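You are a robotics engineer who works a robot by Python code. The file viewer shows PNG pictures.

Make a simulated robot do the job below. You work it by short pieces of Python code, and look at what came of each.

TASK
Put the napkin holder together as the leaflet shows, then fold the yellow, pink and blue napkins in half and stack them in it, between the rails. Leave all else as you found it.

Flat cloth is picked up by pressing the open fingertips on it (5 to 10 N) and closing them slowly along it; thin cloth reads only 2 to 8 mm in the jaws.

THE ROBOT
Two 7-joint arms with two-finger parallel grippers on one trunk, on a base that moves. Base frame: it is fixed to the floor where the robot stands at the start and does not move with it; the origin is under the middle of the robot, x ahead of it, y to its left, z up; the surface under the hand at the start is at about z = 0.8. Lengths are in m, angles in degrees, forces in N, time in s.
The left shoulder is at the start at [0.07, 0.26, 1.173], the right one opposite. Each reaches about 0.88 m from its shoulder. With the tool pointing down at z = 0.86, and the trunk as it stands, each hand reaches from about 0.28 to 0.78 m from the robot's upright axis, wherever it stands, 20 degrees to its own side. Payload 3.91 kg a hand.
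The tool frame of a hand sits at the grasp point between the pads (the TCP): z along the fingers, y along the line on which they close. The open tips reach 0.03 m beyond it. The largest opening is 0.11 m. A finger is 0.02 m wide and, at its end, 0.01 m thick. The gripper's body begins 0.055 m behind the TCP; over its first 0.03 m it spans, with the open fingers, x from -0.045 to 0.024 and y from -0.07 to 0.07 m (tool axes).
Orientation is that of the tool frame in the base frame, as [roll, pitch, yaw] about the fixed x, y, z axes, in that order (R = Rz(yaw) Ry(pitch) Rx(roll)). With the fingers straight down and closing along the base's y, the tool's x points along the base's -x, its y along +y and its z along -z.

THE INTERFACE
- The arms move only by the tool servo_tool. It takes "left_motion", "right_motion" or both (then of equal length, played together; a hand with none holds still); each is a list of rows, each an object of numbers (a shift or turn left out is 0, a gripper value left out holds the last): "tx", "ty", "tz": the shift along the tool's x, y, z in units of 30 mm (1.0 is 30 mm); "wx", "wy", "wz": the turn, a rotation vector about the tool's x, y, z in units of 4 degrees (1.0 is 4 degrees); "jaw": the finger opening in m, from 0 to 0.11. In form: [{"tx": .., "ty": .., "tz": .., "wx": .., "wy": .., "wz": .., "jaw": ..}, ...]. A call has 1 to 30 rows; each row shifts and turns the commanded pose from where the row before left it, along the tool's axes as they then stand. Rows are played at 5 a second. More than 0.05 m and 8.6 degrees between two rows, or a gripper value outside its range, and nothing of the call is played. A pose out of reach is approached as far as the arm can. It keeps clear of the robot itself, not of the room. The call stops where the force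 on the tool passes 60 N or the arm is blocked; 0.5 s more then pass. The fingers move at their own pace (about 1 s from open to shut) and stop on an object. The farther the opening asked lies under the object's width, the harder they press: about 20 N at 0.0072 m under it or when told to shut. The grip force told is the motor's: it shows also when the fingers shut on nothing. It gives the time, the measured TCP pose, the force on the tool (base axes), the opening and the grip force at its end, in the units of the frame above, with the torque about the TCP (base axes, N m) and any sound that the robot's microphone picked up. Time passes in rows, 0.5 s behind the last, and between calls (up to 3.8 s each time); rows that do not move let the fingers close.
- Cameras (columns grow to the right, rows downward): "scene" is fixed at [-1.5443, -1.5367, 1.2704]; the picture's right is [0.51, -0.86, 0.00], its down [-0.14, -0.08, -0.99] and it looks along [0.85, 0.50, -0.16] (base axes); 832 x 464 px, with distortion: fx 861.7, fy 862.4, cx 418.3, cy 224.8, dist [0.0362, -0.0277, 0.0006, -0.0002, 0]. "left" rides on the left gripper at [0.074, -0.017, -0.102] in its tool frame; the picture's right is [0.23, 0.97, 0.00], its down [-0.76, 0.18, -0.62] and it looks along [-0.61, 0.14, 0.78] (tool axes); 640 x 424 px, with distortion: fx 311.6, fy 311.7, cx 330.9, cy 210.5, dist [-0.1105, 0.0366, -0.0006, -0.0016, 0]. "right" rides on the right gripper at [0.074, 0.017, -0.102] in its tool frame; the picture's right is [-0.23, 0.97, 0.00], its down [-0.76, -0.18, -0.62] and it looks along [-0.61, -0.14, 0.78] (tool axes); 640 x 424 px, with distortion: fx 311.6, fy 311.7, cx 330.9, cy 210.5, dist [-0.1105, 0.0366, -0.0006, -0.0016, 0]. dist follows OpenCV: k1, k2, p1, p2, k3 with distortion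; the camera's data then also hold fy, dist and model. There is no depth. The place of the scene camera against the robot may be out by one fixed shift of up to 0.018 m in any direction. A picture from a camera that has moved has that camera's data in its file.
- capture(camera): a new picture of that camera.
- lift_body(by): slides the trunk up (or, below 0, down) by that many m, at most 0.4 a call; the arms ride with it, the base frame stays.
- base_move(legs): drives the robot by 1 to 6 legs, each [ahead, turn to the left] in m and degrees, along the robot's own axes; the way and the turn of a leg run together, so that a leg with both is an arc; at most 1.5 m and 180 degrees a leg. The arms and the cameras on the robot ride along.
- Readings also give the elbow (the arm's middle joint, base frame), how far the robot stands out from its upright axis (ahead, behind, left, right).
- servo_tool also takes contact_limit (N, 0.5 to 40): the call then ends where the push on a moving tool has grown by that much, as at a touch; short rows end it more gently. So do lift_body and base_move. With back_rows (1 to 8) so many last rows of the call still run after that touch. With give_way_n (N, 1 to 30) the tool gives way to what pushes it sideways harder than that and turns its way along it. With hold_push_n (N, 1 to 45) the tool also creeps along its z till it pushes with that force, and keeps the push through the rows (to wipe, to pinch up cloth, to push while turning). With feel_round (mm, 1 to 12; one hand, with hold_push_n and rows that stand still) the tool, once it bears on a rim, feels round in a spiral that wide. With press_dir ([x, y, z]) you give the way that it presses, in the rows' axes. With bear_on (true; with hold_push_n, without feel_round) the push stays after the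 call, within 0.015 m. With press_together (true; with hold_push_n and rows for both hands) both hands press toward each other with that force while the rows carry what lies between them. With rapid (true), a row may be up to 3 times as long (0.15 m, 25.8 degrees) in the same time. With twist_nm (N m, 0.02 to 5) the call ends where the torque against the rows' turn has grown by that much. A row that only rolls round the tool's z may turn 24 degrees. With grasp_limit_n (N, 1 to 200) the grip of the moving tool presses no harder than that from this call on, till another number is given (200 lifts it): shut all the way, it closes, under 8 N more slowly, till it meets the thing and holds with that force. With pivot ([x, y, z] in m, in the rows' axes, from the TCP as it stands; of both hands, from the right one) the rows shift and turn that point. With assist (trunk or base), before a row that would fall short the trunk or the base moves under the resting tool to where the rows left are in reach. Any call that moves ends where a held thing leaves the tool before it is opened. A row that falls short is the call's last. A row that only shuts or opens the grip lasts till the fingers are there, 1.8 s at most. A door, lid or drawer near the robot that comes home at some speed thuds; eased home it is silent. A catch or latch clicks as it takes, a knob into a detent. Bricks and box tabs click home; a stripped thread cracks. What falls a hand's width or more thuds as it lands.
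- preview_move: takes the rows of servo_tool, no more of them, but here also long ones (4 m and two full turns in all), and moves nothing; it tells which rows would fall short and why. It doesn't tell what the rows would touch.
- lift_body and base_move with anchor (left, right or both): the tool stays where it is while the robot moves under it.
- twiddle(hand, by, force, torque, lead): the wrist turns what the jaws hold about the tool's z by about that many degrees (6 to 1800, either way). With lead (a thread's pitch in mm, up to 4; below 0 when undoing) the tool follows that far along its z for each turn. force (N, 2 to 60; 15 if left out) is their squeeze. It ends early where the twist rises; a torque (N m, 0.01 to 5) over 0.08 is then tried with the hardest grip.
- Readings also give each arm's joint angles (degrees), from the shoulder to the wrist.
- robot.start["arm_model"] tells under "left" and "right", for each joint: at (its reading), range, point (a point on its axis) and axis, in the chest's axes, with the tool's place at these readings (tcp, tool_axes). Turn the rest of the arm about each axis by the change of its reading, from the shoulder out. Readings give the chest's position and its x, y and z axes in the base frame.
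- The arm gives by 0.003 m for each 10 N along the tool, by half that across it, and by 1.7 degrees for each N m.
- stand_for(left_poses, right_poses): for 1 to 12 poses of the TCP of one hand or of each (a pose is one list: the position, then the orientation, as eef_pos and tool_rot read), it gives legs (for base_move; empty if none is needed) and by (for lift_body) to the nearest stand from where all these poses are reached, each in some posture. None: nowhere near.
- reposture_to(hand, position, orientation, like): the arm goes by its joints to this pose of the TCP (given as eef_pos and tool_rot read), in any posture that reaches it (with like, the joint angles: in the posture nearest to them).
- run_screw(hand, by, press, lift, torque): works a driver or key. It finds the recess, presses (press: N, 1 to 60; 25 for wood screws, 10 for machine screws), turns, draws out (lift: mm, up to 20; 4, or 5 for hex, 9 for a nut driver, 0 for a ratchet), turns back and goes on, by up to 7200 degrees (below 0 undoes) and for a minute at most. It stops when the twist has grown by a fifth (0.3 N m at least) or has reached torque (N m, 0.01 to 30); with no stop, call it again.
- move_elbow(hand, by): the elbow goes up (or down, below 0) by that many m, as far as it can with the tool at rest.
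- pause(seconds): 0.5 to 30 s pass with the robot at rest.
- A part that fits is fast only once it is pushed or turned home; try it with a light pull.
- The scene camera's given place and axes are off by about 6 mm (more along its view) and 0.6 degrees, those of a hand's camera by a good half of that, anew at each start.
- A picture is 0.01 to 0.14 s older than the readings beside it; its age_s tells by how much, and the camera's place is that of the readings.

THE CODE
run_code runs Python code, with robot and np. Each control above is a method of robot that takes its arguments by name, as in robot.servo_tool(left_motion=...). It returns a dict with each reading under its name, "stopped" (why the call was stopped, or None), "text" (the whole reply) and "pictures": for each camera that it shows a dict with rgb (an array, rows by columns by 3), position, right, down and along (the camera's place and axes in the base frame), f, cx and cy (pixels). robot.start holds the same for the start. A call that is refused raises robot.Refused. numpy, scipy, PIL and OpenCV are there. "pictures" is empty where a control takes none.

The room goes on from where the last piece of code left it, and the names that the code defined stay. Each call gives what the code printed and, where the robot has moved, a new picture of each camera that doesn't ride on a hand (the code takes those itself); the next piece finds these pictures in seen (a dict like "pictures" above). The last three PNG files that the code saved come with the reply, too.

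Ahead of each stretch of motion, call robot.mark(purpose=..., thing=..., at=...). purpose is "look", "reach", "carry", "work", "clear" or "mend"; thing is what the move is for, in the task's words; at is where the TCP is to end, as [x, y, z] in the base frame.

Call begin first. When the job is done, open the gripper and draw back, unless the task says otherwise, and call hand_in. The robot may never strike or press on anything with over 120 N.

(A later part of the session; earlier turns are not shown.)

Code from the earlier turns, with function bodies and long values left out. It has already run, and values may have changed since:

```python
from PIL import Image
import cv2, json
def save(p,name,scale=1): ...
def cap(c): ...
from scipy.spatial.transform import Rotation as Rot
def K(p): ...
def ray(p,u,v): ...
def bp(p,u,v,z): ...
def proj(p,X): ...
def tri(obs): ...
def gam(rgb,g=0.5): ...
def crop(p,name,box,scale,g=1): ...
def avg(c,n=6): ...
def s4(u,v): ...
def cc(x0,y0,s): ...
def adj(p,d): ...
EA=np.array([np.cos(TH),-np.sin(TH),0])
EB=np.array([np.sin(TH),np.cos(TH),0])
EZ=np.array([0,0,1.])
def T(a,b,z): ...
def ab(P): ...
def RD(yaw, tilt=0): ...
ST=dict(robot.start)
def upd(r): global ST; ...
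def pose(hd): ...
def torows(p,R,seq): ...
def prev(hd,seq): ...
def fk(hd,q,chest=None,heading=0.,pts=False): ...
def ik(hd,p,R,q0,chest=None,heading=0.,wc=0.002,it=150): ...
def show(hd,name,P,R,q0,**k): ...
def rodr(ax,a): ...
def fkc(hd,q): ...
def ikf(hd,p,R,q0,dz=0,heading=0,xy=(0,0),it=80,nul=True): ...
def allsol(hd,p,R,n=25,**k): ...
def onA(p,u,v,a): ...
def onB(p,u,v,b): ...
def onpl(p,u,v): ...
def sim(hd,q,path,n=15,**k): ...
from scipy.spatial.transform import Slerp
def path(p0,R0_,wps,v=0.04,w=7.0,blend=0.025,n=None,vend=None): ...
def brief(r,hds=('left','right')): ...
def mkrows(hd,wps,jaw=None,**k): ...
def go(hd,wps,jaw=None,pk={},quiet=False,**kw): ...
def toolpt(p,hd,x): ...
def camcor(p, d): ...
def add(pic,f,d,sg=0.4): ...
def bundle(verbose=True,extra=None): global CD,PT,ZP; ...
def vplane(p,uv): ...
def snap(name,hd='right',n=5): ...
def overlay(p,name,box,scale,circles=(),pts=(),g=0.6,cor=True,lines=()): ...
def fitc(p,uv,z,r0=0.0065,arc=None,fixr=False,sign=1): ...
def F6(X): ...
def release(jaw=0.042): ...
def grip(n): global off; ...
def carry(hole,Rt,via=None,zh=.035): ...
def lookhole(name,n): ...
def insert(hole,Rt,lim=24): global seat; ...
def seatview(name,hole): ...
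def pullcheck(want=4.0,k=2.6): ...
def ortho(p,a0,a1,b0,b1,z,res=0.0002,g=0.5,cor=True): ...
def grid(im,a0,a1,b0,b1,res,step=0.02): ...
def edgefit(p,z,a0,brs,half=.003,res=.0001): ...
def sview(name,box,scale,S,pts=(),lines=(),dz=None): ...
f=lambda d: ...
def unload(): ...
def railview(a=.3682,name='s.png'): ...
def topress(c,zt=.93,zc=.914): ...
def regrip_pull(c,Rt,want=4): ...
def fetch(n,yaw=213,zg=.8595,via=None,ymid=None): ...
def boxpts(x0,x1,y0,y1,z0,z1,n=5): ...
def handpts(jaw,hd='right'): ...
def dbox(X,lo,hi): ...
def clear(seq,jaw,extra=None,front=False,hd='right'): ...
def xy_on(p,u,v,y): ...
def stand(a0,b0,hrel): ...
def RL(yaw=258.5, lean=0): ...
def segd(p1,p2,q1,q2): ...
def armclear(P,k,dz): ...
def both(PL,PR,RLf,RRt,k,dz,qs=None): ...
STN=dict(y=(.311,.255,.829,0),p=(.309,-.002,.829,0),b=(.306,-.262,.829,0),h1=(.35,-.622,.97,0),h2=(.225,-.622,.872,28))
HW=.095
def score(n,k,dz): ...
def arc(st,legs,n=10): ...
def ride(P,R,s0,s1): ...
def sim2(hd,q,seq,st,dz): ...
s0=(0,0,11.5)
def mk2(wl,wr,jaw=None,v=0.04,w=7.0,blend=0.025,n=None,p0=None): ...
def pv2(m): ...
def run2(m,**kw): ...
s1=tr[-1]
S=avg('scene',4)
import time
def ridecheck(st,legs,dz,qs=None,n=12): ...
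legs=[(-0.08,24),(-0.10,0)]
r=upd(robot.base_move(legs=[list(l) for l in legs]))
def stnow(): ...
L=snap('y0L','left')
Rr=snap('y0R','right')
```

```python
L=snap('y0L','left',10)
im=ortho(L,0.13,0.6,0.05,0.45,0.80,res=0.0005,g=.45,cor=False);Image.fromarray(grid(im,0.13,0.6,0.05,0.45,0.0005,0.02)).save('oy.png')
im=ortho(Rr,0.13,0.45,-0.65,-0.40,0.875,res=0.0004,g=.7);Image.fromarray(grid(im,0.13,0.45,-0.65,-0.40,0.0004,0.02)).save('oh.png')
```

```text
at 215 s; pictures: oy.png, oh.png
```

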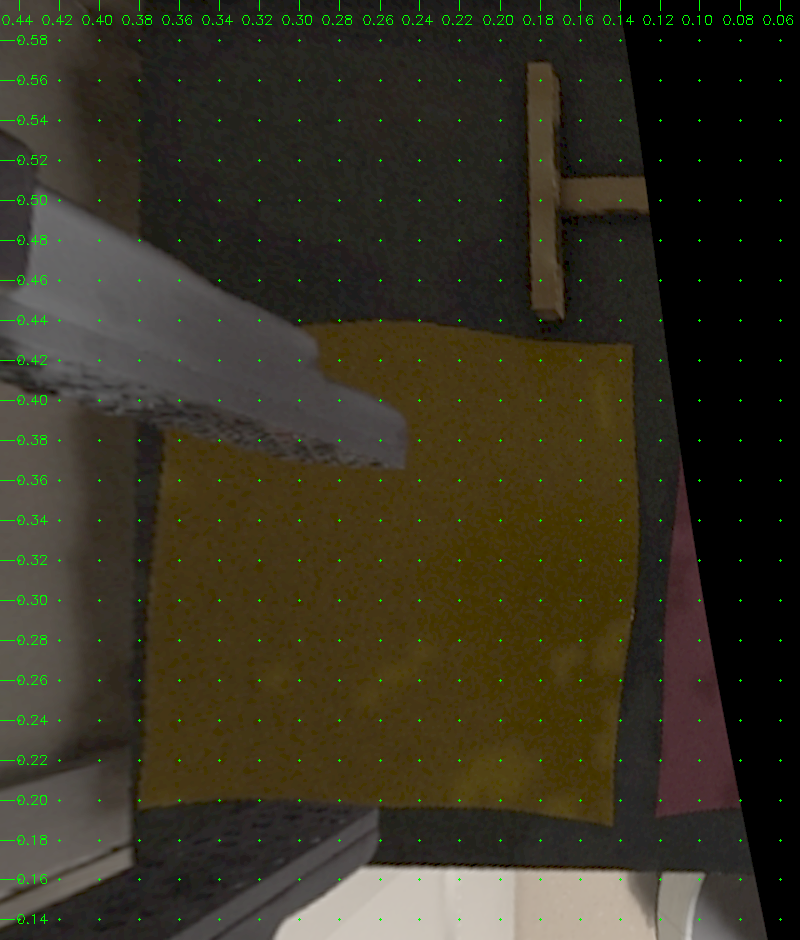

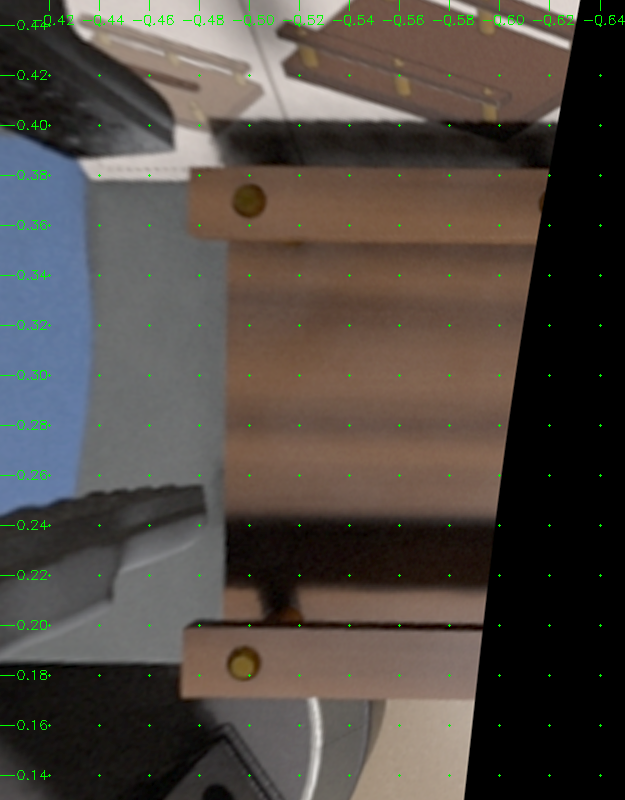

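```python
st,dz=stnow()
RN=RD(258.5+2.0)
wl=[(T(0.314,0.30,1.0),RN)];wr=[(T(0.29,-0.2,1.05),RN),(T(0.305,0.09,1.0),RN)]
m,SQ=mk2(wl,wr,jaw=0.05,v=0.045,blend=0.08)
print(len(m['left_motion']),pv2(m))
for hd in('left','right'):
    q,_=sim2(hd,np.array(ST[hd+'_joint angles']),SQ[hd],st,dz);print(clear(SQ[hd],.06,hd=hd))
    b=0.345 if hd=='left' else 0.16
    q,_=sim2(hd,q,path(SQ[hd][-1][0]-0.07*EZ,RN,[(T(0.313,b,0.86),RN),(T(0.313,b,0.828),RN)],v=.02),st,dz-.07)
    q,_=sim2(hd,q,path(T(0.313,b,0.828),RN,[(T(0.313,b,1.0),RN)],v=.02),st,dz-.07)
```

```text
17 right hand would fall short: row 6, 7, 8, 9, 10, 11, 12, 13 (row 6: joint 4 at its end (1 is at the shoulder); short by 0.04 m and 0.0 degrees; the last pose is in reach with the trunk moved by -0.4 m; with assist the robot looks for a place from which the rows are in reach)
  left [ 102.   -6. -134.   68.  -50.   27. -134.] err 0.0 mg 9 chest 0.046 wall 0.038 elbow [0.1  0.33 1.38]
{'leaflet': 0.5004, 'wall': 0.2202, 'side': 0.0726, 'backrail': 0.5856, 'base': 0.6084, 'table': 0.171}
  left [  89.   -7. -142.   53.  -44.   28. -141.] err 0.0 mg 5 chest 0.075 wall 0.023 elbow [0.1  0.33 1.22]
  left [ 109.   -2. -136.   68.  -52.   34. -139.] err 0.0 mg 5 chest 0.075 wall 0.022 elbow [0.08 0.34 1.35]
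  right [-66. 147.  51. 123. -48.   2. 118.] err 0.126 mg 0 chest 0.17 wall 0.133 elbow [ 0.42 -0.23  1.44]
{'leaflet': 0.1585, 'wall': 0.2267, 'side': 0.2826, 'backrail': 0.1499, 'base': 0.2015, 'table': 0.171}
  right [-66. 147.  47. 126. -42.  -8. 116.] err 0.239 mg 0 chest 0.18 wall 0.133 elbow [ 0.42 -0.24  1.37]
  right [-66. 147.  64. 119. -55.   9. 118.] err 0.235 mg 0 chest 0.179 wall 0.133 elbow [ 0.41 -0.23  1.37]
at 215 s; pictures: scene
```

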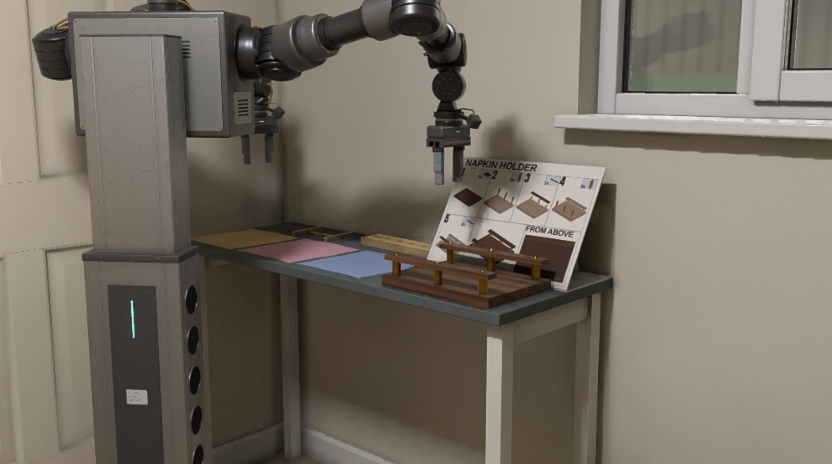

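```python
k=stand(*st);ch=ST['chest position']
q0=np.array(ST['right_joint angles'])
q1,e,mg,P=ikf('right',T(0.305,0.09,1.0),RN,np.array([88,10,-120,85,-58,5,100.]),dz=dz,**k);print(q1.round(),e,mg)
for u in np.linspace(0,1,9):
    q=q0+(q1-q0)*u;p,Q,P,A=fk('right',q,ch,k['heading'],True);print(round(u,2),ab(p).round(3),Rot.from_matrix(Q).as_euler('xyz',degrees=True).round(),'elb',ab(P[3]).round(2),'sh',ab(P[1]).round(2))
for wr in ([(T(0.40,-0.30,1.03),RN),(T(0.42,-0.1,1.0),RN),(T(0.305,0.09,0.99),RN)],[(T(0.37,-0.33,1.0),RN),(T(0.40,-0.12,0.96),RN),(T(0.305,0.09,0.96),RN)],[(T(0.35,-0.33,0.97),RN),(T(0.36,-0.12,0.94),RN),(T(0.305,0.09,0.96),RN)]):
    m,SQ=mk2(wl,wr,jaw=0.05,v=0.045,blend=0.1)
    print(len(m['left_motion']),pv2(m))
    q,_=sim2('right',q0,SQ['right'],st,dz);print(clear(SQ['right'],.06))
```

```text
[ 102.   13. -122.  107.  -59.    3.  125.] 8.30916226106294e-08 24.868450746145733
0.0 [ 0.308 -0.542  1.06 ] [180.   0. -96.] elb [ 0.1  -0.63  1.41] sh [ 0.05 -0.26  1.32]
0.12 [ 0.349 -0.457  1.013] [177.   7. -98.] elb [ 0.18 -0.61  1.36] sh [ 0.05 -0.26  1.32]
0.25 [ 0.378 -0.364  0.984] [ 174.   11. -100.] elb [ 0.26 -0.58  1.32] sh [ 0.05 -0.26  1.32]
0.38 [ 0.392 -0.269  0.969] [ 170.   13. -101.] elb [ 0.33 -0.52  1.3 ] sh [ 0.05 -0.26  1.32]
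0.5 [ 0.393 -0.178  0.966] [ 168.   12. -101.] elb [ 0.38 -0.45  1.29] sh [ 0.05 -0.26  1.32]
0.62 [ 0.382 -0.094  0.97 ] [ 168.   10. -100.] elb [ 0.42 -0.36  1.3 ] sh [ 0.05 -0.26  1.32]
0.75 [ 0.361 -0.022  0.98 ] [170.   7. -99.] elb [ 0.43 -0.27  1.32] sh [ 0.05 -0.26  1.32]
0.88 [0.334 0.04  0.99 ] [174.   3. -99.] elb [ 0.42 -0.18  1.35] sh [ 0.05 -0.26  1.32]
1.0 [0.305 0.09  1.   ] [180.   0. -99.] elb [ 0.39 -0.09  1.38] sh [ 0.05 -0.26  1.32]
18 right hand would fall short: row 13, 14, 15, 16, 17, 18 (row 13: joint 1, 2 at its end (1 is at the shoulder); short by 0.015 m and 0.0 degrees; the last pose is in reach with the trunk moved by -0.4 m; with assist the robot looks for a place from which the rows are in reach)
  right [  89.   17. -102.  104.  -78.   -4.  120.] err 0.0 mg 0 chest 0.139 wall 0.115 elbow [ 0.41 -0.11  1.31]
{'leaflet': 0.0915, 'wall': 0.1237, 'side': 0.2826, 'backrail': 0.1422, 'base': 0.1924, 'table': 0.161}
18 every row is in reach
  right [ 80.  17. -95. 100. -84. -11. 116.] err 0.0 mg 0 chest 0.139 wall 0.12 elbow [ 0.4  -0.12  1.26]
{'leaflet': 0.0919, 'wall': 0.1452, 'side': 0.2826, 'backrail': 0.125, 'base': 0.1742, 'table': 0.131}
17 every row is in reach
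  right [ 80.  17. -95. 100. -84. -11. 116.] err 0.0 mg 0 chest 0.139 wall 0.123 elbow [ 0.4  -0.12  1.26]
{'leaflet': 0.0966, 'wall': 0.1786, 'side': 0.2826, 'backrail': 0.1094, 'base': 0.1568, 'table': 0.1167}
at 215 s; pictures: scene
```

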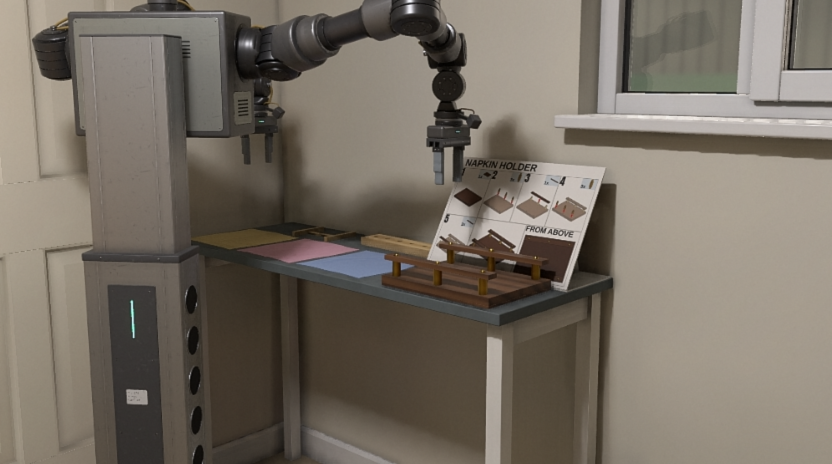

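```python
wl=[(T(0.314,0.30,0.99),RN)]
for wr in ([(T(0.37,-0.33,1.0),RN),(T(0.40,-0.12,0.96),RN),(T(0.305,0.09,0.96),RN)],[(T(0.35,-0.33,0.97),RN),(T(0.36,-0.12,0.94),RN),(T(0.305,0.09,0.96),RN)],[(T(0.38,-0.36,0.985),RN),(T(0.393,-0.18,0.95),RN),(T(0.305,0.09,0.96),RN)]):
    m,SQ=mk2(wl,wr,jaw=0.05,v=0.045,blend=0.1)
    for ext in ([(0.345,.16,.86),(0.345,.16,.83)],[(0.345,.16,.95),(0.345,.16,1.08)],[(0.345,.16,.95),(0.42,.25,.95)]):
        mm={}
        for hd in('left','right'):
            seq=[(q,Q,None) for q,Q in SQ[hd]]+[(T(.313,e_[0] if hd=='left' else e_[1],e_[2]),RN,None) for e_ in ext]
            mm[hd+'_motion']=torows(*pose(hd),seq)
        print(len(mm['left_motion']),pv2(mm))
    print()
```

```text
20 every row is in reach
20 every row is in reach
20 every row is in reach

19 every row is in reach
19 every row is in reach
19 every row is in reach

20 every row is in reach
20 every row is in reach
20 every row is in reach
at 215 s; pictures: scene
```

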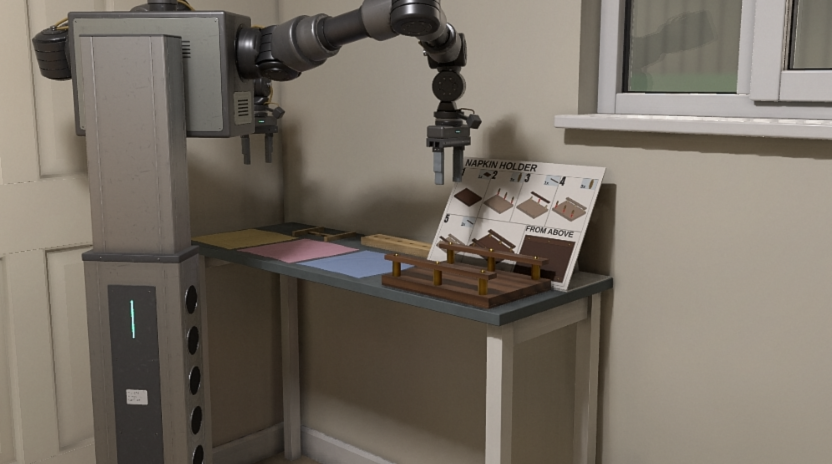

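```python
m,SQ=mk2(wl,wr,jaw=0.05,v=0.045,blend=0.1);print(clear(SQ['right'],.06))
robot.mark(purpose='reach',thing='yellow napkin',at=list(map(float,T(0.31,0.16,0.829))))
r=run2(m);print(stnow())
L=snap('y1L','left',8);Rr=snap('y1R','right',8)
a0,a1,b0,b1=0.13,0.5,0.0,0.45
Image.fromarray(grid(ortho(L,a0,a1,b0,b1,0.80,res=0.0005,g=.45,cor=False),a0,a1,b0,b1,0.0005,0.02)).save('oyl.png')
a0,a1,b0,b1=0.13,0.5,-0.1,0.35
Image.fromarray(grid(ortho(Rr,a0,a1,b0,b1,0.80,res=0.0005,g=.55),a0,a1,b0,b1,0.0005,0.02)).save('oyr.png')
```

```text
{'leaflet': 0.0715, 'wall': 0.1474, 'side': 0.2826, 'backrail': 0.1117, 'base': 0.1582, 'table': 0.1243}
left abz [0.313  0.3    0.9906] rot [-179.9, 0.1, -99.8] F [-0.3, -0.3, 0.4] M [0.05, -0.05, -0.01] jaw 0.0503 0.0 q [98.7, -4.3, -128.8, 65.8, -56.2, 23.1, -138.9] elb [0.09 0.34 1.36]
right abz [0.304  0.0896 0.9601] rot [179.9, 0.0, -99.4] F [-0.2, 0.6, 0.1] M [-0.07, -0.03, 0.0] jaw 0.0496 0.1 q [90.5, 15.1, -111.4, 102.3, -69.0, -3.8, 119.0] elb [ 0.4  -0.11  1.31]
   left joints allow a turn about the tool's z of: [40.0, -330.0]
   right joints allow a turn about the tool's z of: [50.0, -300.0]
   chest position: [-0.167, -0.0551, 1.3204]
((np.float64(-0.152662252485291), np.float64(-0.08728829627227964), 34.9), 0.14749999999999996)
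at 219 s; pictures: scene, oyl.png, oyr.png
```

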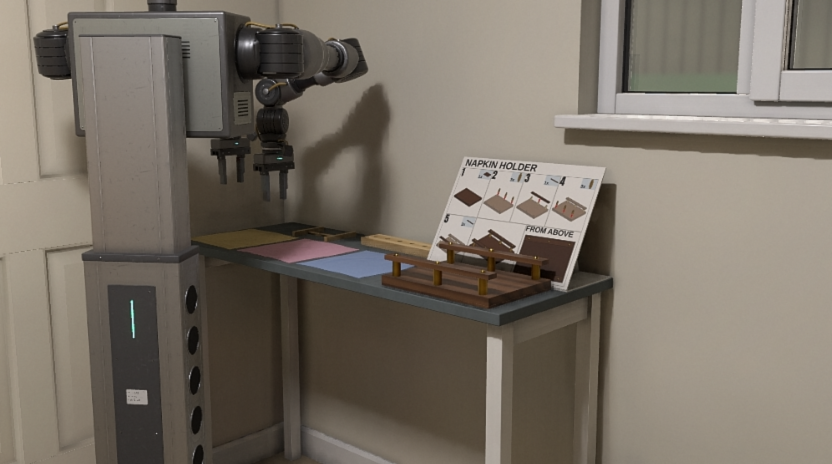

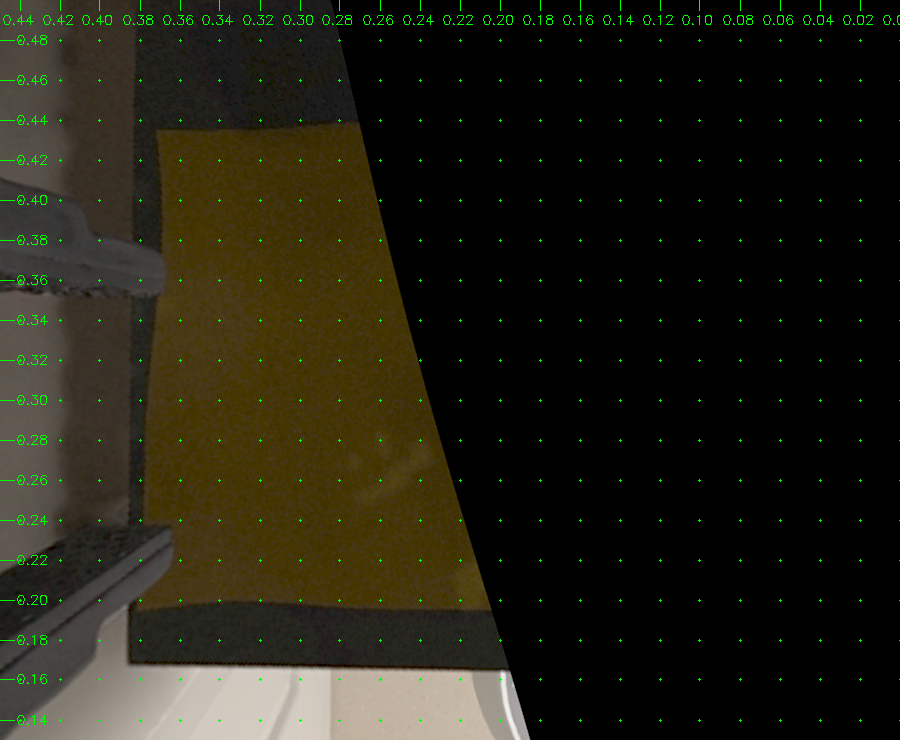

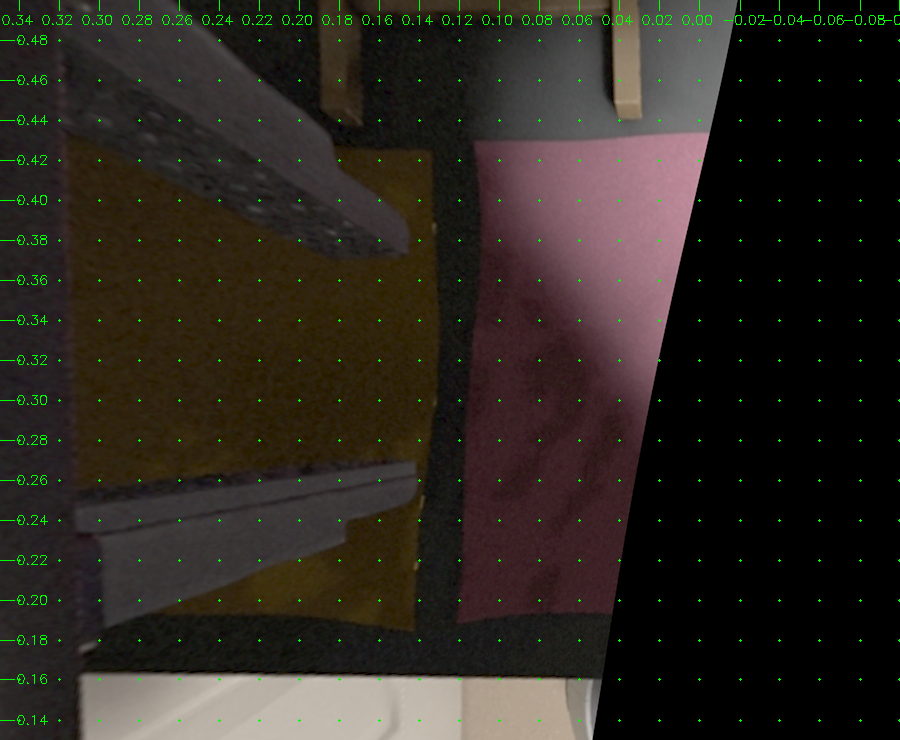

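```python
st,dz=stnow();RN=RD(256.5)
PLy,PRy=(0.3148,0.343),(0.3068,0.163)
for d in(dz,dz-.04):
  for hd,pp in(('left',PLy),('right',PRy)):
    q=np.array(ST[hd+'_joint angles']);p,R=pose(hd)
    seq=path(p+(d-dz)*EZ,R,[(T(*pp,0.87),RN),(T(*pp,0.828),RN)],v=.02)
    k=stand(*st);E=[]
    for P_,R_ in seq:
        q,e,mg,Pp=ikf(hd,P_,R_,q,dz=d,nul=False,**k);E.append(ab(Pp[3]))
    print(hd,q.round(),round(e,4),round(mg));print(np.array(E)[::2].round(3).tolist())
m,SQ=mk2([(T(*PLy,0.875),RN),(T(*PLy,0.84),RN)],[(T(*PRy,0.875),RN),(T(*PRy,0.84),RN)],jaw=0.05,v=0.03,blend=.03)
print(len(m['left_motion']),pv2(m));print(ST['stands out'])
```

```text
left [  76.  -12. -145.   32.  -44.   32. -152.] 0.0 2
[[0.094, 0.336, 1.354], [0.096, 0.335, 1.33], [0.098, 0.33, 1.301], [0.099, 0.32, 1.268], [0.098, 0.303, 1.231], [0.097, 0.289, 1.209]]
right [  76.    1. -118.   69.  -59.   -3.  107.] 0.0 24
[[0.399, -0.103, 1.31], [0.388, -0.083, 1.29], [0.372, -0.061, 1.267], [0.353, -0.041, 1.243], [0.341, -0.035, 1.22]]
left [  83.   -8. -140.   43.  -47.   28. -151.] 0.0 7
[[0.093, 0.336, 1.315], [0.095, 0.336, 1.292], [0.096, 0.333, 1.263], [0.098, 0.322, 1.23], [0.099, 0.314, 1.212]]
right [  80.    3. -116.   75.  -62.   -3.  111.] 0.0 22
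[[0.398, -0.103, 1.27], [0.386, -0.08, 1.256], [0.369, -0.054, 1.239], [0.357, -0.041, 1.217], [0.352, -0.039, 1.205]]
8 every row is in reach
[0.66, 0.28, 0.32, 0.4]
at 219 s; pictures: scene
```

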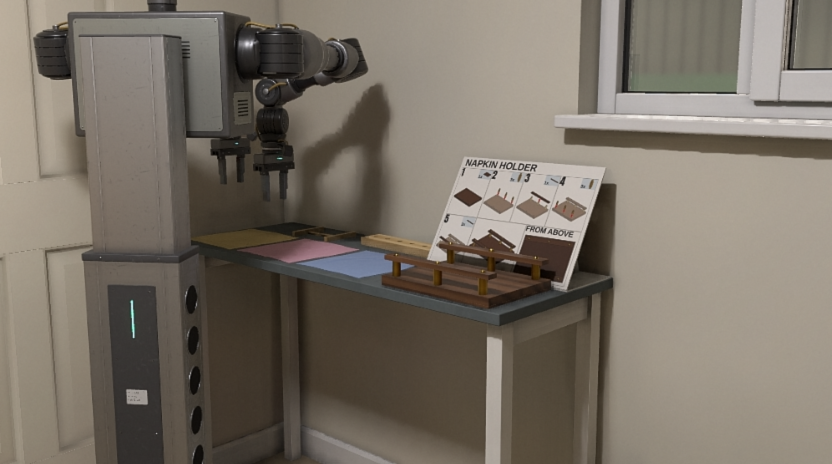

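```python
r=upd(robot.capture(camera='left')); print(ab(pose('left')[0]).round(3),ab(pose('right')[0]).round(3))
m,SQ=mk2([(T(*PLy,0.875),RN),(T(*PLy,0.836),RN)],[(T(*PRy,0.875),RN),(T(*PRy,0.836),RN)],jaw=0.05,v=0.025,blend=.03)
print(len(m['left_motion']),pv2(m))
robot.mark(purpose='reach',thing='yellow napkin',at=list(map(float,T(*PRy,0.829))))
r=run2(m);print(stnow())
L=snap('y2L','left',5);Rr=snap('y2R','right',5)
Image.fromarray(np.hstack([gam(L['rgb'],.55),gam(Rr['rgb'],.55)])).save('hands.png')
```

```text
[0.313 0.3   0.991] [0.304 0.09  0.96 ]
9 every row is in reach
left abz [0.315  0.3426 0.837 ] rot [-179.9, 0.2, -103.2] F [-0.3, -0.3, 0.5] M [0.04, -0.04, -0.01] jaw 0.0503 0.1 q [78.2, -10.7, -144.0, 36.0, -44.5, 30.1, -150.9] elb [0.1  0.3  1.22]
right abz [0.308  0.1633 0.8366] rot [-180.0, 0.0, -103.6] F [-0.2, 0.6, 0.2] M [-0.07, -0.02, 0.0] jaw 0.0496 0.2 q [76.9, 1.2, -117.2, 69.6, -60.0, -3.2, 107.7] elb [ 0.34 -0.04  1.22]
   left joints allow a turn about the tool's z of: [20.0, -340.0]
   right joints allow a turn about the tool's z of: [80.0, -300.0]
   chest position: [-0.1672, -0.0549, 1.3212]
((np.float64(-0.15289811101309855), np.float64(-0.08713218491823892), 34.9), 0.14829999999999988)
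at 222 s; pictures: scene, hands.png
```

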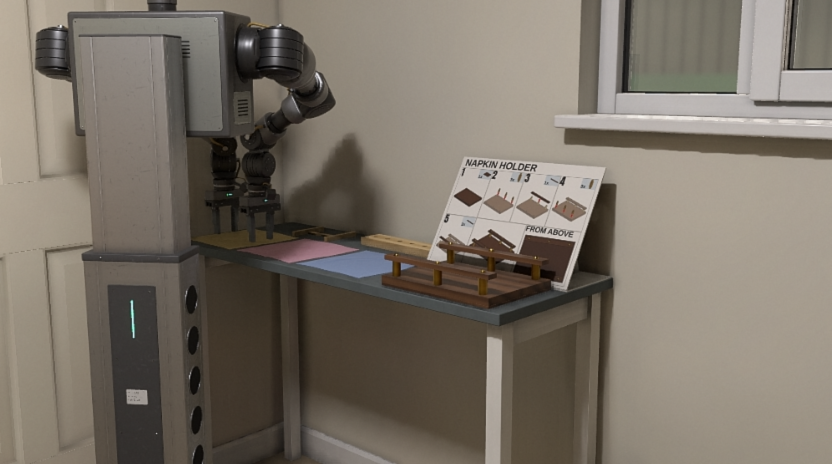

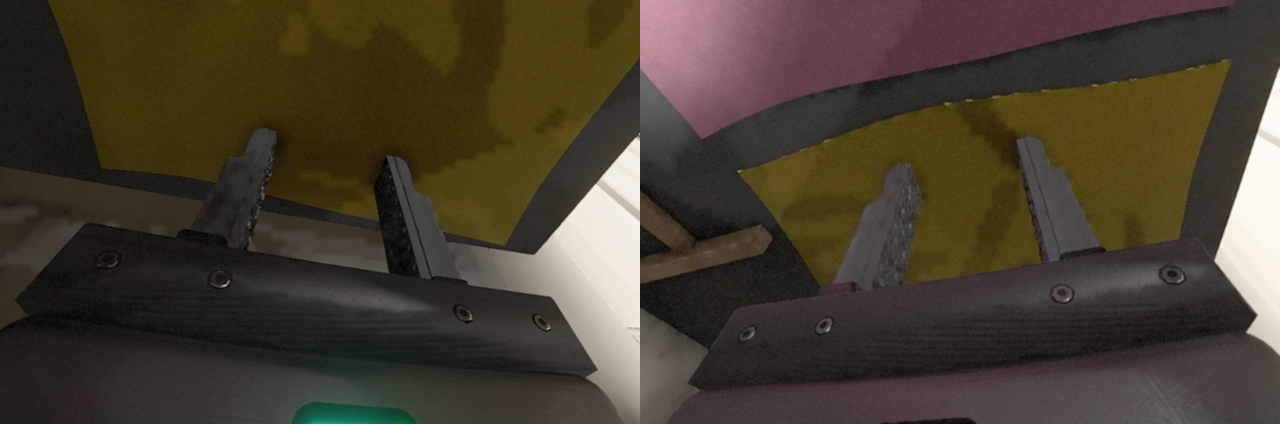

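```python
def orthoshow(p,hd,a0,a1,b0,b1,z,name,res=0.0004,g=.5,pts=()):
    im=grid(ortho(p,a0,a1,b0,b1,z,res=res,g=g,cor=(hd=='right')),a0,a1,b0,b1,res,0.02)
    for a,b in pts: cv2.drawMarker(im,(int((b1-b)/res),int((a1-a)/res)),(255,0,0),0,14,1)
    Image.fromarray(im).save(name);return im
i1=orthoshow(L,'left',0.16,0.46,0.25,0.42,0.80,'a.png',pts=[ab(pose('left')[0])[:2]])
i2=orthoshow(Rr,'right',0.16,0.46,0.08,0.25,0.80,'a.png',pts=[ab(pose('right')[0])[:2]])
Image.fromarray(np.hstack([i1,i2])).save('a.png')
```

```text
at 222 s; pictures: a.png
```

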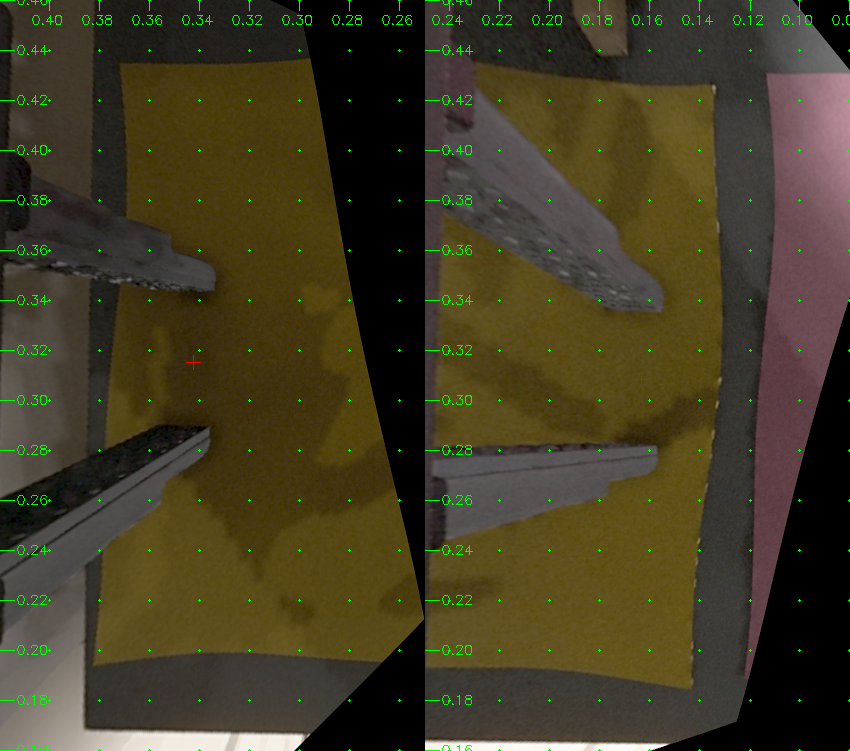

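```python
robot.mark(purpose='work',thing='yellow napkin',at=list(map(float,T(*PRy,0.827))))
rows=[dict(jaw=0.05)]*6+[dict(jaw=float(j)) for j in (0.045,0.04,0.035,0.03,0.025,0.02,0.015,0.008,0.0)]+[dict(jaw=0.0)]*2
r=upd(robot.servo_tool(left_motion=rows,right_motion=rows,hold_push_n=7));brief(r)
L=snap('y3L','left',5);Rr=snap('y3R','right',5)
Image.fromarray(np.hstack([gam(L['rgb'],.55),gam(Rr['rgb'],.55)])).save('hands.png')
```

```text
left abz [0.3149 0.3418 0.831 ] rot [-179.9, -0.1, -103.5] F [-0.1, -1.5, 5.7] M [0.03, -0.05, -0.01] jaw 0.0024 19.7 q [76.6, -11.7, -145.9, 32.8, -43.6, 32.3, -151.3] elb [0.1  0.29 1.21]
right abz [0.3077 0.1634 0.8309] rot [-179.7, 0.3, -103.7] F [-1.0, 1.5, 8.1] M [-0.05, 0.04, 0.01] jaw 0.002 15.5 q [76.1, 1.0, -117.2, 68.5, -59.5, -3.7, 107.0] elb [ 0.34 -0.04  1.22]
   left joints allow a turn about the tool's z of: [20.0, -340.0]
   right joints allow a turn about the tool's z of: [80.0, -290.0]
   chest position: [-0.1689, -0.0556, 1.3213]
at 227 s; pictures: scene, hands.png
```

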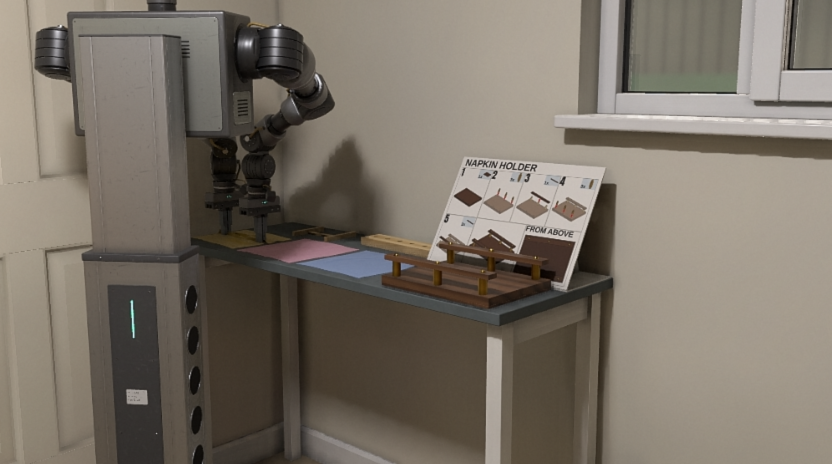

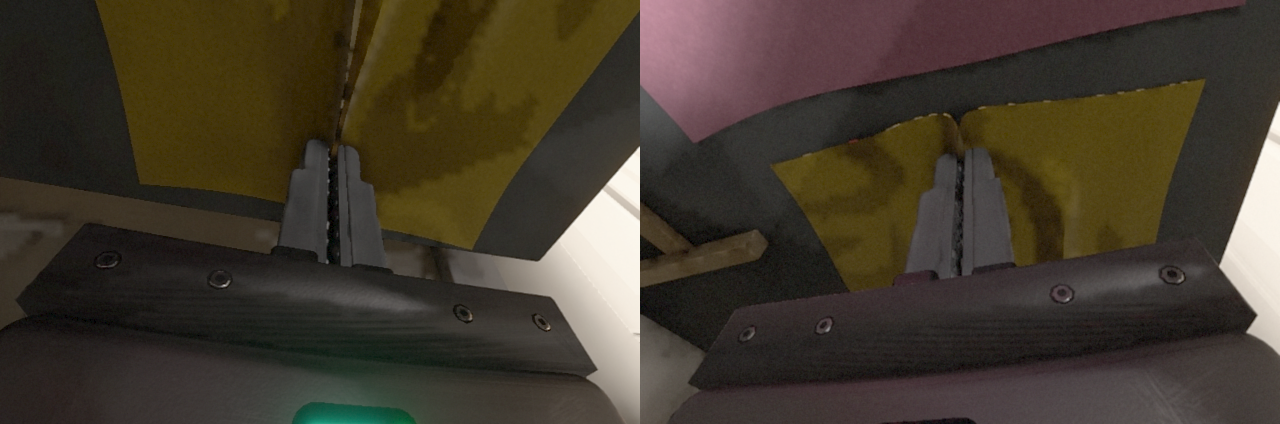

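```python
st,dz=stnow();print(st,dz)
HW=0.09
STN.update(h0=(0.33,-0.622,1.03,0),h3=(0.235,-0.622,0.862,0),h4=(0.23,-0.622,0.868,15),p2=(0.309,-0.002,1.02,0),b2=(0.306,-0.262,1.02,0))
t0=time.time();res=[]
for a0 in(-0.18,-0.12):
  for b0 in(-0.28,-0.34,-0.40):
    for h in(-15,-25,-35,-45):
        k=stand(a0,b0,h);sc=[score(n,k,dz)[0] for n in('h0','h3','h4')];res.append((min(sc),a0,b0,h,np.round(sc)))
res.sort(key=lambda x:-x[0])
for x in res[:14]:print(x)
print(time.time()-t0)
```

```text
(np.float64(-0.15442442545686194), np.float64(-0.08815705769998272), 34.9) 0.14839999999999987
(np.float64(17.681243827435836), -0.18, -0.4, -25, array([23., 25., 18.]))
(np.float64(14.033725945699445), -0.12, -0.4, -35, array([17., 24., 14.]))
(np.float64(13.357896203209094), -0.12, -0.34, -35, array([21., 24., 13.]))
(np.float64(11.81289041623665), -0.18, -0.34, -25, array([22., 18., 12.]))
(np.float64(10.922225428638203), -0.12, -0.4, -25, array([25., 21., 11.]))
(np.float64(10.585385361558336), -0.18, -0.28, -35, array([11., 22., 15.]))
(np.float64(9.916605783504599), -0.18, -0.4, -15, array([19., 16., 10.]))
(np.float64(9.711476317572192), -0.18, -0.34, -35, array([10., 23., 18.]))
(np.float64(8.746030813762786), -0.12, -0.28, -35, array([22., 18.,  9.]))
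(np.float64(6.30981178591863), -0.12, -0.28, -45, array([ 6., 21., 16.]))
(np.float64(6.303853725128139), -0.18, -0.4, -35, array([ 6., 19., 18.]))
(np.float64(5.909452622088228), -0.12, -0.34, -25, array([22., 15.,  6.]))
(np.float64(4.974971092409859), -0.12, -0.34, -45, array([ 5., 18., 15.]))
(np.float64(4.728829920226591), -0.18, -0.28, -25, array([13., 10.,  5.]))
0.8694977760314941
at 227 s; pictures: none, as the robot has not moved
```

```python
res=[]
for a0 in(-0.24,-0.2,-0.16):
  for b0 in(-0.36,-0.42,-0.48,-0.55):
    for h in(-5,-12,-20,-28):
        k=stand(a0,b0,h);sc=[score(n,k,dz)[0] for n in('h0','h3','h4')];res.append((round(min(sc)),a0,b0,h,np.round(sc)))
res.sort(key=lambda x:-x[0])
for x in res[:10]:print(x)
for a0,b0 in((-0.18,-0.40),(-0.12,-0.34),(-0.15,-0.37),(-0.16,-0.33)):
    print(a0,b0)
    for n in('p','b','h0','h3','h4'):
        hs=(20,30,40,50) if n=='p' else (-10,0,10,20) if n=='b' else (-22,-27,-32,-37)
        print('  ',n,[(h,round(score(n,stand(a0,b0,h),dz)[0])) for h in hs])
from scipy.optimize import least_squares
def solve_legs(st,goal,form,x0):
    f=lambda x:np.r_[(np.array(arc(st,form(x))[-1])-goal)*[100,100,1]]
    s=least_squares(f,x0);return [tuple(np.round(l,3)) for l in form(s.x)],s.cost
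goal=np.array([-0.15,-0.37,-30])
for nm,form,x0 in(('back,turn,fwd',lambda x:[(x[0],x[1]),(x[2],x[3])],[-.14,-15,.2,-65]),
                  ('turn,fwd,turn',lambda x:[(0,x[0]),(x[1],0),(0,x[2])],[-125,.3,60]),
                  ('turn,arc',lambda x:[(0,x[0]),(x[1],x[2])],[-150,.3,90]),
                  ('back-left,turn',lambda x:[(x[0],x[1]),(0,x[2])],[-.3,80,-150])):
    print(nm,solve_legs(st,goal,form,x0))
```

```text
(23, -0.24, -0.55, -5, array([23., 25., 24.]))
(21, -0.24, -0.48, -12, array([23., 24., 21.]))
(21, -0.2, -0.55, -5, array([24., 25., 21.]))
(20, -0.24, -0.42, -20, array([20., 25., 21.]))
(20, -0.24, -0.55, -12, array([20., 25., 22.]))
(20, -0.2, -0.55, -12, array([24., 25., 20.]))
(19, -0.2, -0.48, -12, array([24., 24., 19.]))
(19, -0.2, -0.48, -20, array([20., 25., 19.]))
(18, -0.2, -0.36, -28, array([18., 25., 18.]))
(18, -0.2, -0.42, -20, array([23., 24., 18.]))
-0.18 -0.4
   p [(20, -99), (30, -99), (40, -99), (50, -99)]
   b [(-10, -99), (0, 10), (10, 23), (20, 21)]
   h0 [(-22, 23), (-27, 20), (-32, 12), (-37, 2)]
   h3 [(-22, 23), (-27, 25), (-32, 22), (-37, 16)]
   h4 [(-22, 16), (-27, 18), (-32, 18), (-37, 17)]
-0.12 -0.34
   p [(20, 2), (30, 17), (40, 11), (50, -99)]
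   b [(-10, 10), (0, 20), (10, 25), (20, 20)]
   h0 [(-22, 18), (-27, 24), (-32, 24), (-37, 18)]
   h3 [(-22, 12), (-27, 17), (-32, 22), (-37, 25)]
   h4 [(-22, 4), (-27, 7), (-32, 11), (-37, 15)]
-0.15 -0.37
   p [(20, 0), (30, 12), (40, -99), (50, -99)]
   b [(-10, 3), (0, 16), (10, 25), (20, 21)]
   h0 [(-22, 23), (-27, 24), (-32, 19), (-37, 11)]
   h3 [(-22, 18), (-27, 22), (-32, 25), (-37, 22)]
   h4 [(-22, 10), (-27, 13), (-32, 16), (-37, 16)]
-0.16 -0.33
   p [(20, 3), (30, 17), (40, -99), (50, -99)]
   b [(-10, 9), (0, 21), (10, 25), (20, 15)]
   h0 [(-22, 17), (-27, 23), (-32, 20), (-37, 11)]
   h3 [(-22, 13), (-27, 18), (-32, 24), (-37, 24)]
   h4 [(-22, 6), (-27, 11), (-32, 15), (-37, 17)]
back,turn,fwd ([(np.float64(-0.525), np.float64(-7.45)), (np.float64(0.473), np.float64(-57.45))], np.float64(5.811291278812509e-14))
turn,fwd,turn ([(np.float64(0.0), np.float64(-124.001)), (np.float64(0.282), np.float64(0.0)), (np.float64(0.0), np.float64(59.101))], np.float64(3.2873349026535652e-24))
turn,arc ([(np.float64(0.0), np.float64(-183.101)), (np.float64(0.338), np.float64(118.201))], np.float64(2.0067798055252716e-25))
back-left,turn ([(np.float64(-0.332), np.float64(111.999)), (np.float64(0.0), np.float64(-176.899))], np.float64(1.3564093486725976e-28))
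at 227 s; pictures: none, as the robot has not moved
```

```python
def pairnow():
    pl,Rl=pose('left');pr,Rr_=pose('right');c=(pl+pr)/2;d=pl-pr
    return c,np.degrees(np.arctan2(-(d@EA),d@EB)),np.linalg.norm(d)
def PR_(ang,lean=0): return Rot.from_euler('z',ang,degrees=True)*Rot.from_rotvec(-EB*np.radians(lean))
def mkpair(wps,width=None,jaw=None,v=0.035,w=7.0,blend=0.03,n=None,dz0=(0,0),lean0=0,vis=None):
    """wps: (centre, angle of the pair rel. to the table, lean). Both hands move as one rigid pair; small errors of the start fade out."""
    P0={hd:pose(hd) for hd in('left','right')};P0={hd:(P0[hd][0]+z*EZ,P0[hd][1]) for hd,z in zip(P0,dz0)}
    c=(P0['left'][0]+P0['right'][0])/2;d=P0['left'][0]-P0['right'][0];ang=np.degrees(np.arctan2(-(d@EA),d@EB));w0=np.linalg.norm(d);width=width or w0
    Q0=PR_(ang,lean0);seq=path(c,Q0,[(x[0],PR_(*x[1:])) for x in wps],v=v,w=w,blend=blend,n=n);n=len(seq);out={};S_={}
    js=jaw if isinstance(jaw,(list,tuple)) else [jaw]*n
    for hd,sg in(('left',1),('right',-1)):
        p,R=P0[hd];o0=Q0.inv().apply(p-c);o1=sg*EB*width/2;sl=Slerp([0,1],Rot.concatenate([Q0.inv()*R,RD(258.5)]))
        S_[hd]=[(cc+Q.apply(o0+(o1-o0)*u),Q*sl(u)) for (cc,Q),u in zip(seq,np.arange(1,n+1)/n)]
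        out[hd+'_motion']=torows(p,R,[(q,Q,j) for (q,Q),j in zip(S_[hd],js)])
    return out,S_
def simpair(SQ,st,dz,qs=None):
    k=stand(*st);out={}
    for hd in SQ:
        q=np.array(ST[hd+'_joint angles'] if qs is None else qs[hd]);E=[];M=99;er=0;chs=9
        for P_,R_ in SQ[hd]:
            q,e,mg,Pp=ikf(hd,P_,R_,q,dz=dz,nul=False,**k);E.append(ab(Pp[3]));M=min(M,mg);er=max(er,e);chs=min(chs,armclear(Pp,k,dz)[0])
        E=np.array(E);print(' ',hd,q.round(),'err',round(er,4),'mg',round(M),'chest',round(chs,3),'elbow max a,b',E[:,:2].max(0).round(3),'end',E[-1].round(2));out[hd]=q
    return out
c,ang,wd=pairnow();print(ab(c),ang,wd)
d0=(-ST['left_wrist_force'][2]/3.3e3,-ST['right_wrist_force'][2]/3.3e3)
for end in((0.33,0.17,10),(0.32,0.15,15),(0.34,0.15,20),(0.32,0.19,0)):
    m,SQ=mkpair([(c+0.10*EZ,ang),(T(end[0],end[1],1.04),end[2])],dz0=d0,v=.03,blend=.06)
    print(end,len(m['left_motion']),pv2(m));qs=simpair(SQ,st,dz)
    print('  ',ridecheck(st,[(-0.228,0),(0,-65),(0.244,0)],dz,qs))
```

```text
[0.31128249 0.2526314  0.83095   ] -2.302765626136178 0.17855623763957393
(0.33, 0.17, 10) 11 every row is in reach
  left [ 103.   -6. -122.   69.  -62.   24. -127.] err 0.0 mg 2 chest 0.057 elbow max a,b [0.097 0.334] end [0.09 0.32 1.39]
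  right [  99.   20. -108.  102.  -74.    5.  107.] err 0.0 mg 10 chest 0.093 elbow max a,b [ 0.407 -0.037] end [ 0.41 -0.14  1.37]
   ({'side': 0.047, 'wall': 0.142, 'leaf': 0.092, 'base': 0.218, 'sill': 0.065, 'chesttable': 9.0}, array([ -0.13 ,  -0.341, -30.1  ]))
(0.32, 0.15, 15) 11 every row is in reach
  left [ 103.   -5. -119.   76.  -64.   19. -118.] err 0.0 mg 2 chest 0.058 elbow max a,b [0.097 0.338] end [0.09 0.33 1.39]
  right [ 100.   22. -109.  106.  -73.    4.  103.] err 0.0 mg 11 chest 0.093 elbow max a,b [ 0.411 -0.037] end [ 0.41 -0.15  1.37]
   ({'side': 0.04, 'wall': 0.138, 'leaf': 0.114, 'base': 0.218, 'sill': 0.093, 'chesttable': 9.0}, array([ -0.13 ,  -0.341, -30.1  ]))
(0.34, 0.15, 20) 11 every row is in reach
  left [ 102.   -7. -118.   71.  -65.   20. -116.] err 0.0 mg 2 chest 0.058 elbow max a,b [0.097 0.335] end [0.1  0.32 1.38]
  right [ 101.   23. -111.  101.  -72.    6.   93.] err 0.0 mg 12 chest 0.093 elbow max a,b [ 0.412 -0.037] end [ 0.41 -0.16  1.38]
   ({'side': 0.05, 'wall': 0.137, 'leaf': 0.109, 'base': 0.218, 'sill': 0.087, 'chesttable': 9.0}, array([ -0.13 ,  -0.341, -30.1  ]))
(0.32, 0.19, 0) 10 every row is in reach
  left [ 104.   -6. -127.   66.  -59.   27. -139.] err 0.0 mg 2 chest 0.058 elbow max a,b [0.097 0.333] end [0.09 0.32 1.39]
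  right [  98.   16. -105.  102.  -76.    4.  121.] err 0.0 mg 8 chest 0.093 elbow max a,b [ 0.399 -0.037] end [ 0.4  -0.11  1.36]
   ({'side': 0.047, 'wall': 0.131, 'leaf': 0.077, 'base': 0.218, 'sill': 0.046, 'chesttable': 9.0}, array([ -0.13 ,  -0.341, -30.1  ]))
at 227 s; pictures: scene
```

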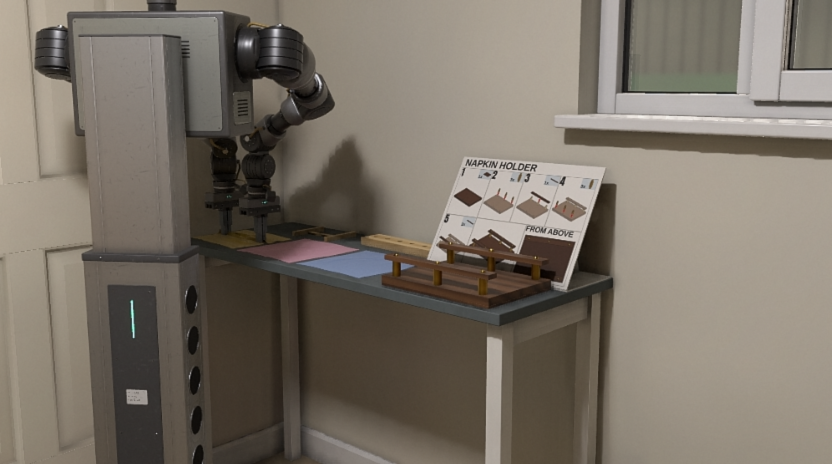

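```python
m,SQ=mkpair([(c+0.095*EZ-0.008*EB,ang),(T(0.335,0.15,1.04),20)],dz0=d0,v=.024,blend=.05)
print(len(m['left_motion']),pv2(m));qs=simpair(SQ,st,dz)
robot.mark(purpose='work',thing='yellow napkin',at=list(map(float,SQ['right'][-1][0])))
r=run2(m);print(pairnow())
L=snap('y4L','left',5);Rr=snap('y4R','right',5)
Image.fromarray(np.hstack([gam(L['rgb'],.55),gam(Rr['rgb'],.55)])).save('hands.png')
S=avg('scene',6);crop(S,'sc.png',(170,120,420,300),5,g=.7)
```

```text
13 every row is in reach
  left [ 102.   -6. -118.   73.  -65.   20. -115.] err 0.0 mg 2 chest 0.057 elbow max a,b [0.098 0.334] end [0.09 0.32 1.38]
  right [ 100.   23. -111.  102.  -72.    6.   94.] err 0.0 mg 12 chest 0.093 elbow max a,b [ 0.412 -0.037] end [ 0.41 -0.15  1.38]
left abz [0.3053 0.2344 1.0378] rot [180.0, 0.1, -81.2] F [0.0, -0.7, 0.4] M [0.04, 0.0, -0.02] jaw 0.0024 19.7 q [102.3, -5.8, -118.8, 73.9, -64.1, 19.8, -113.3] elb [0.1  0.32 1.39]
right abz [0.3665 0.0661 1.0385] rot [179.5, -0.2, -81.4] F [0.0, 0.9, 0.3] M [-0.04, 0.01, -0.01] jaw 0.002 14.7 q [102.6, 21.6, -114.5, 102.4, -68.4, 7.7, 94.4] elb [ 0.41 -0.15  1.39]
   left joints allow a turn about the tool's z of: [70.0, -290.0]
   right joints allow a turn about the tool's z of: [80.0, -270.0]
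   chest position: [-0.1669, -0.0549, 1.3209]
(array([0.3591 , 0.08025, 1.03815]), np.float64(19.978551973569967), np.float64(0.1790582586757729))
at 231 s; pictures: scene, hands.png, sc.png
```

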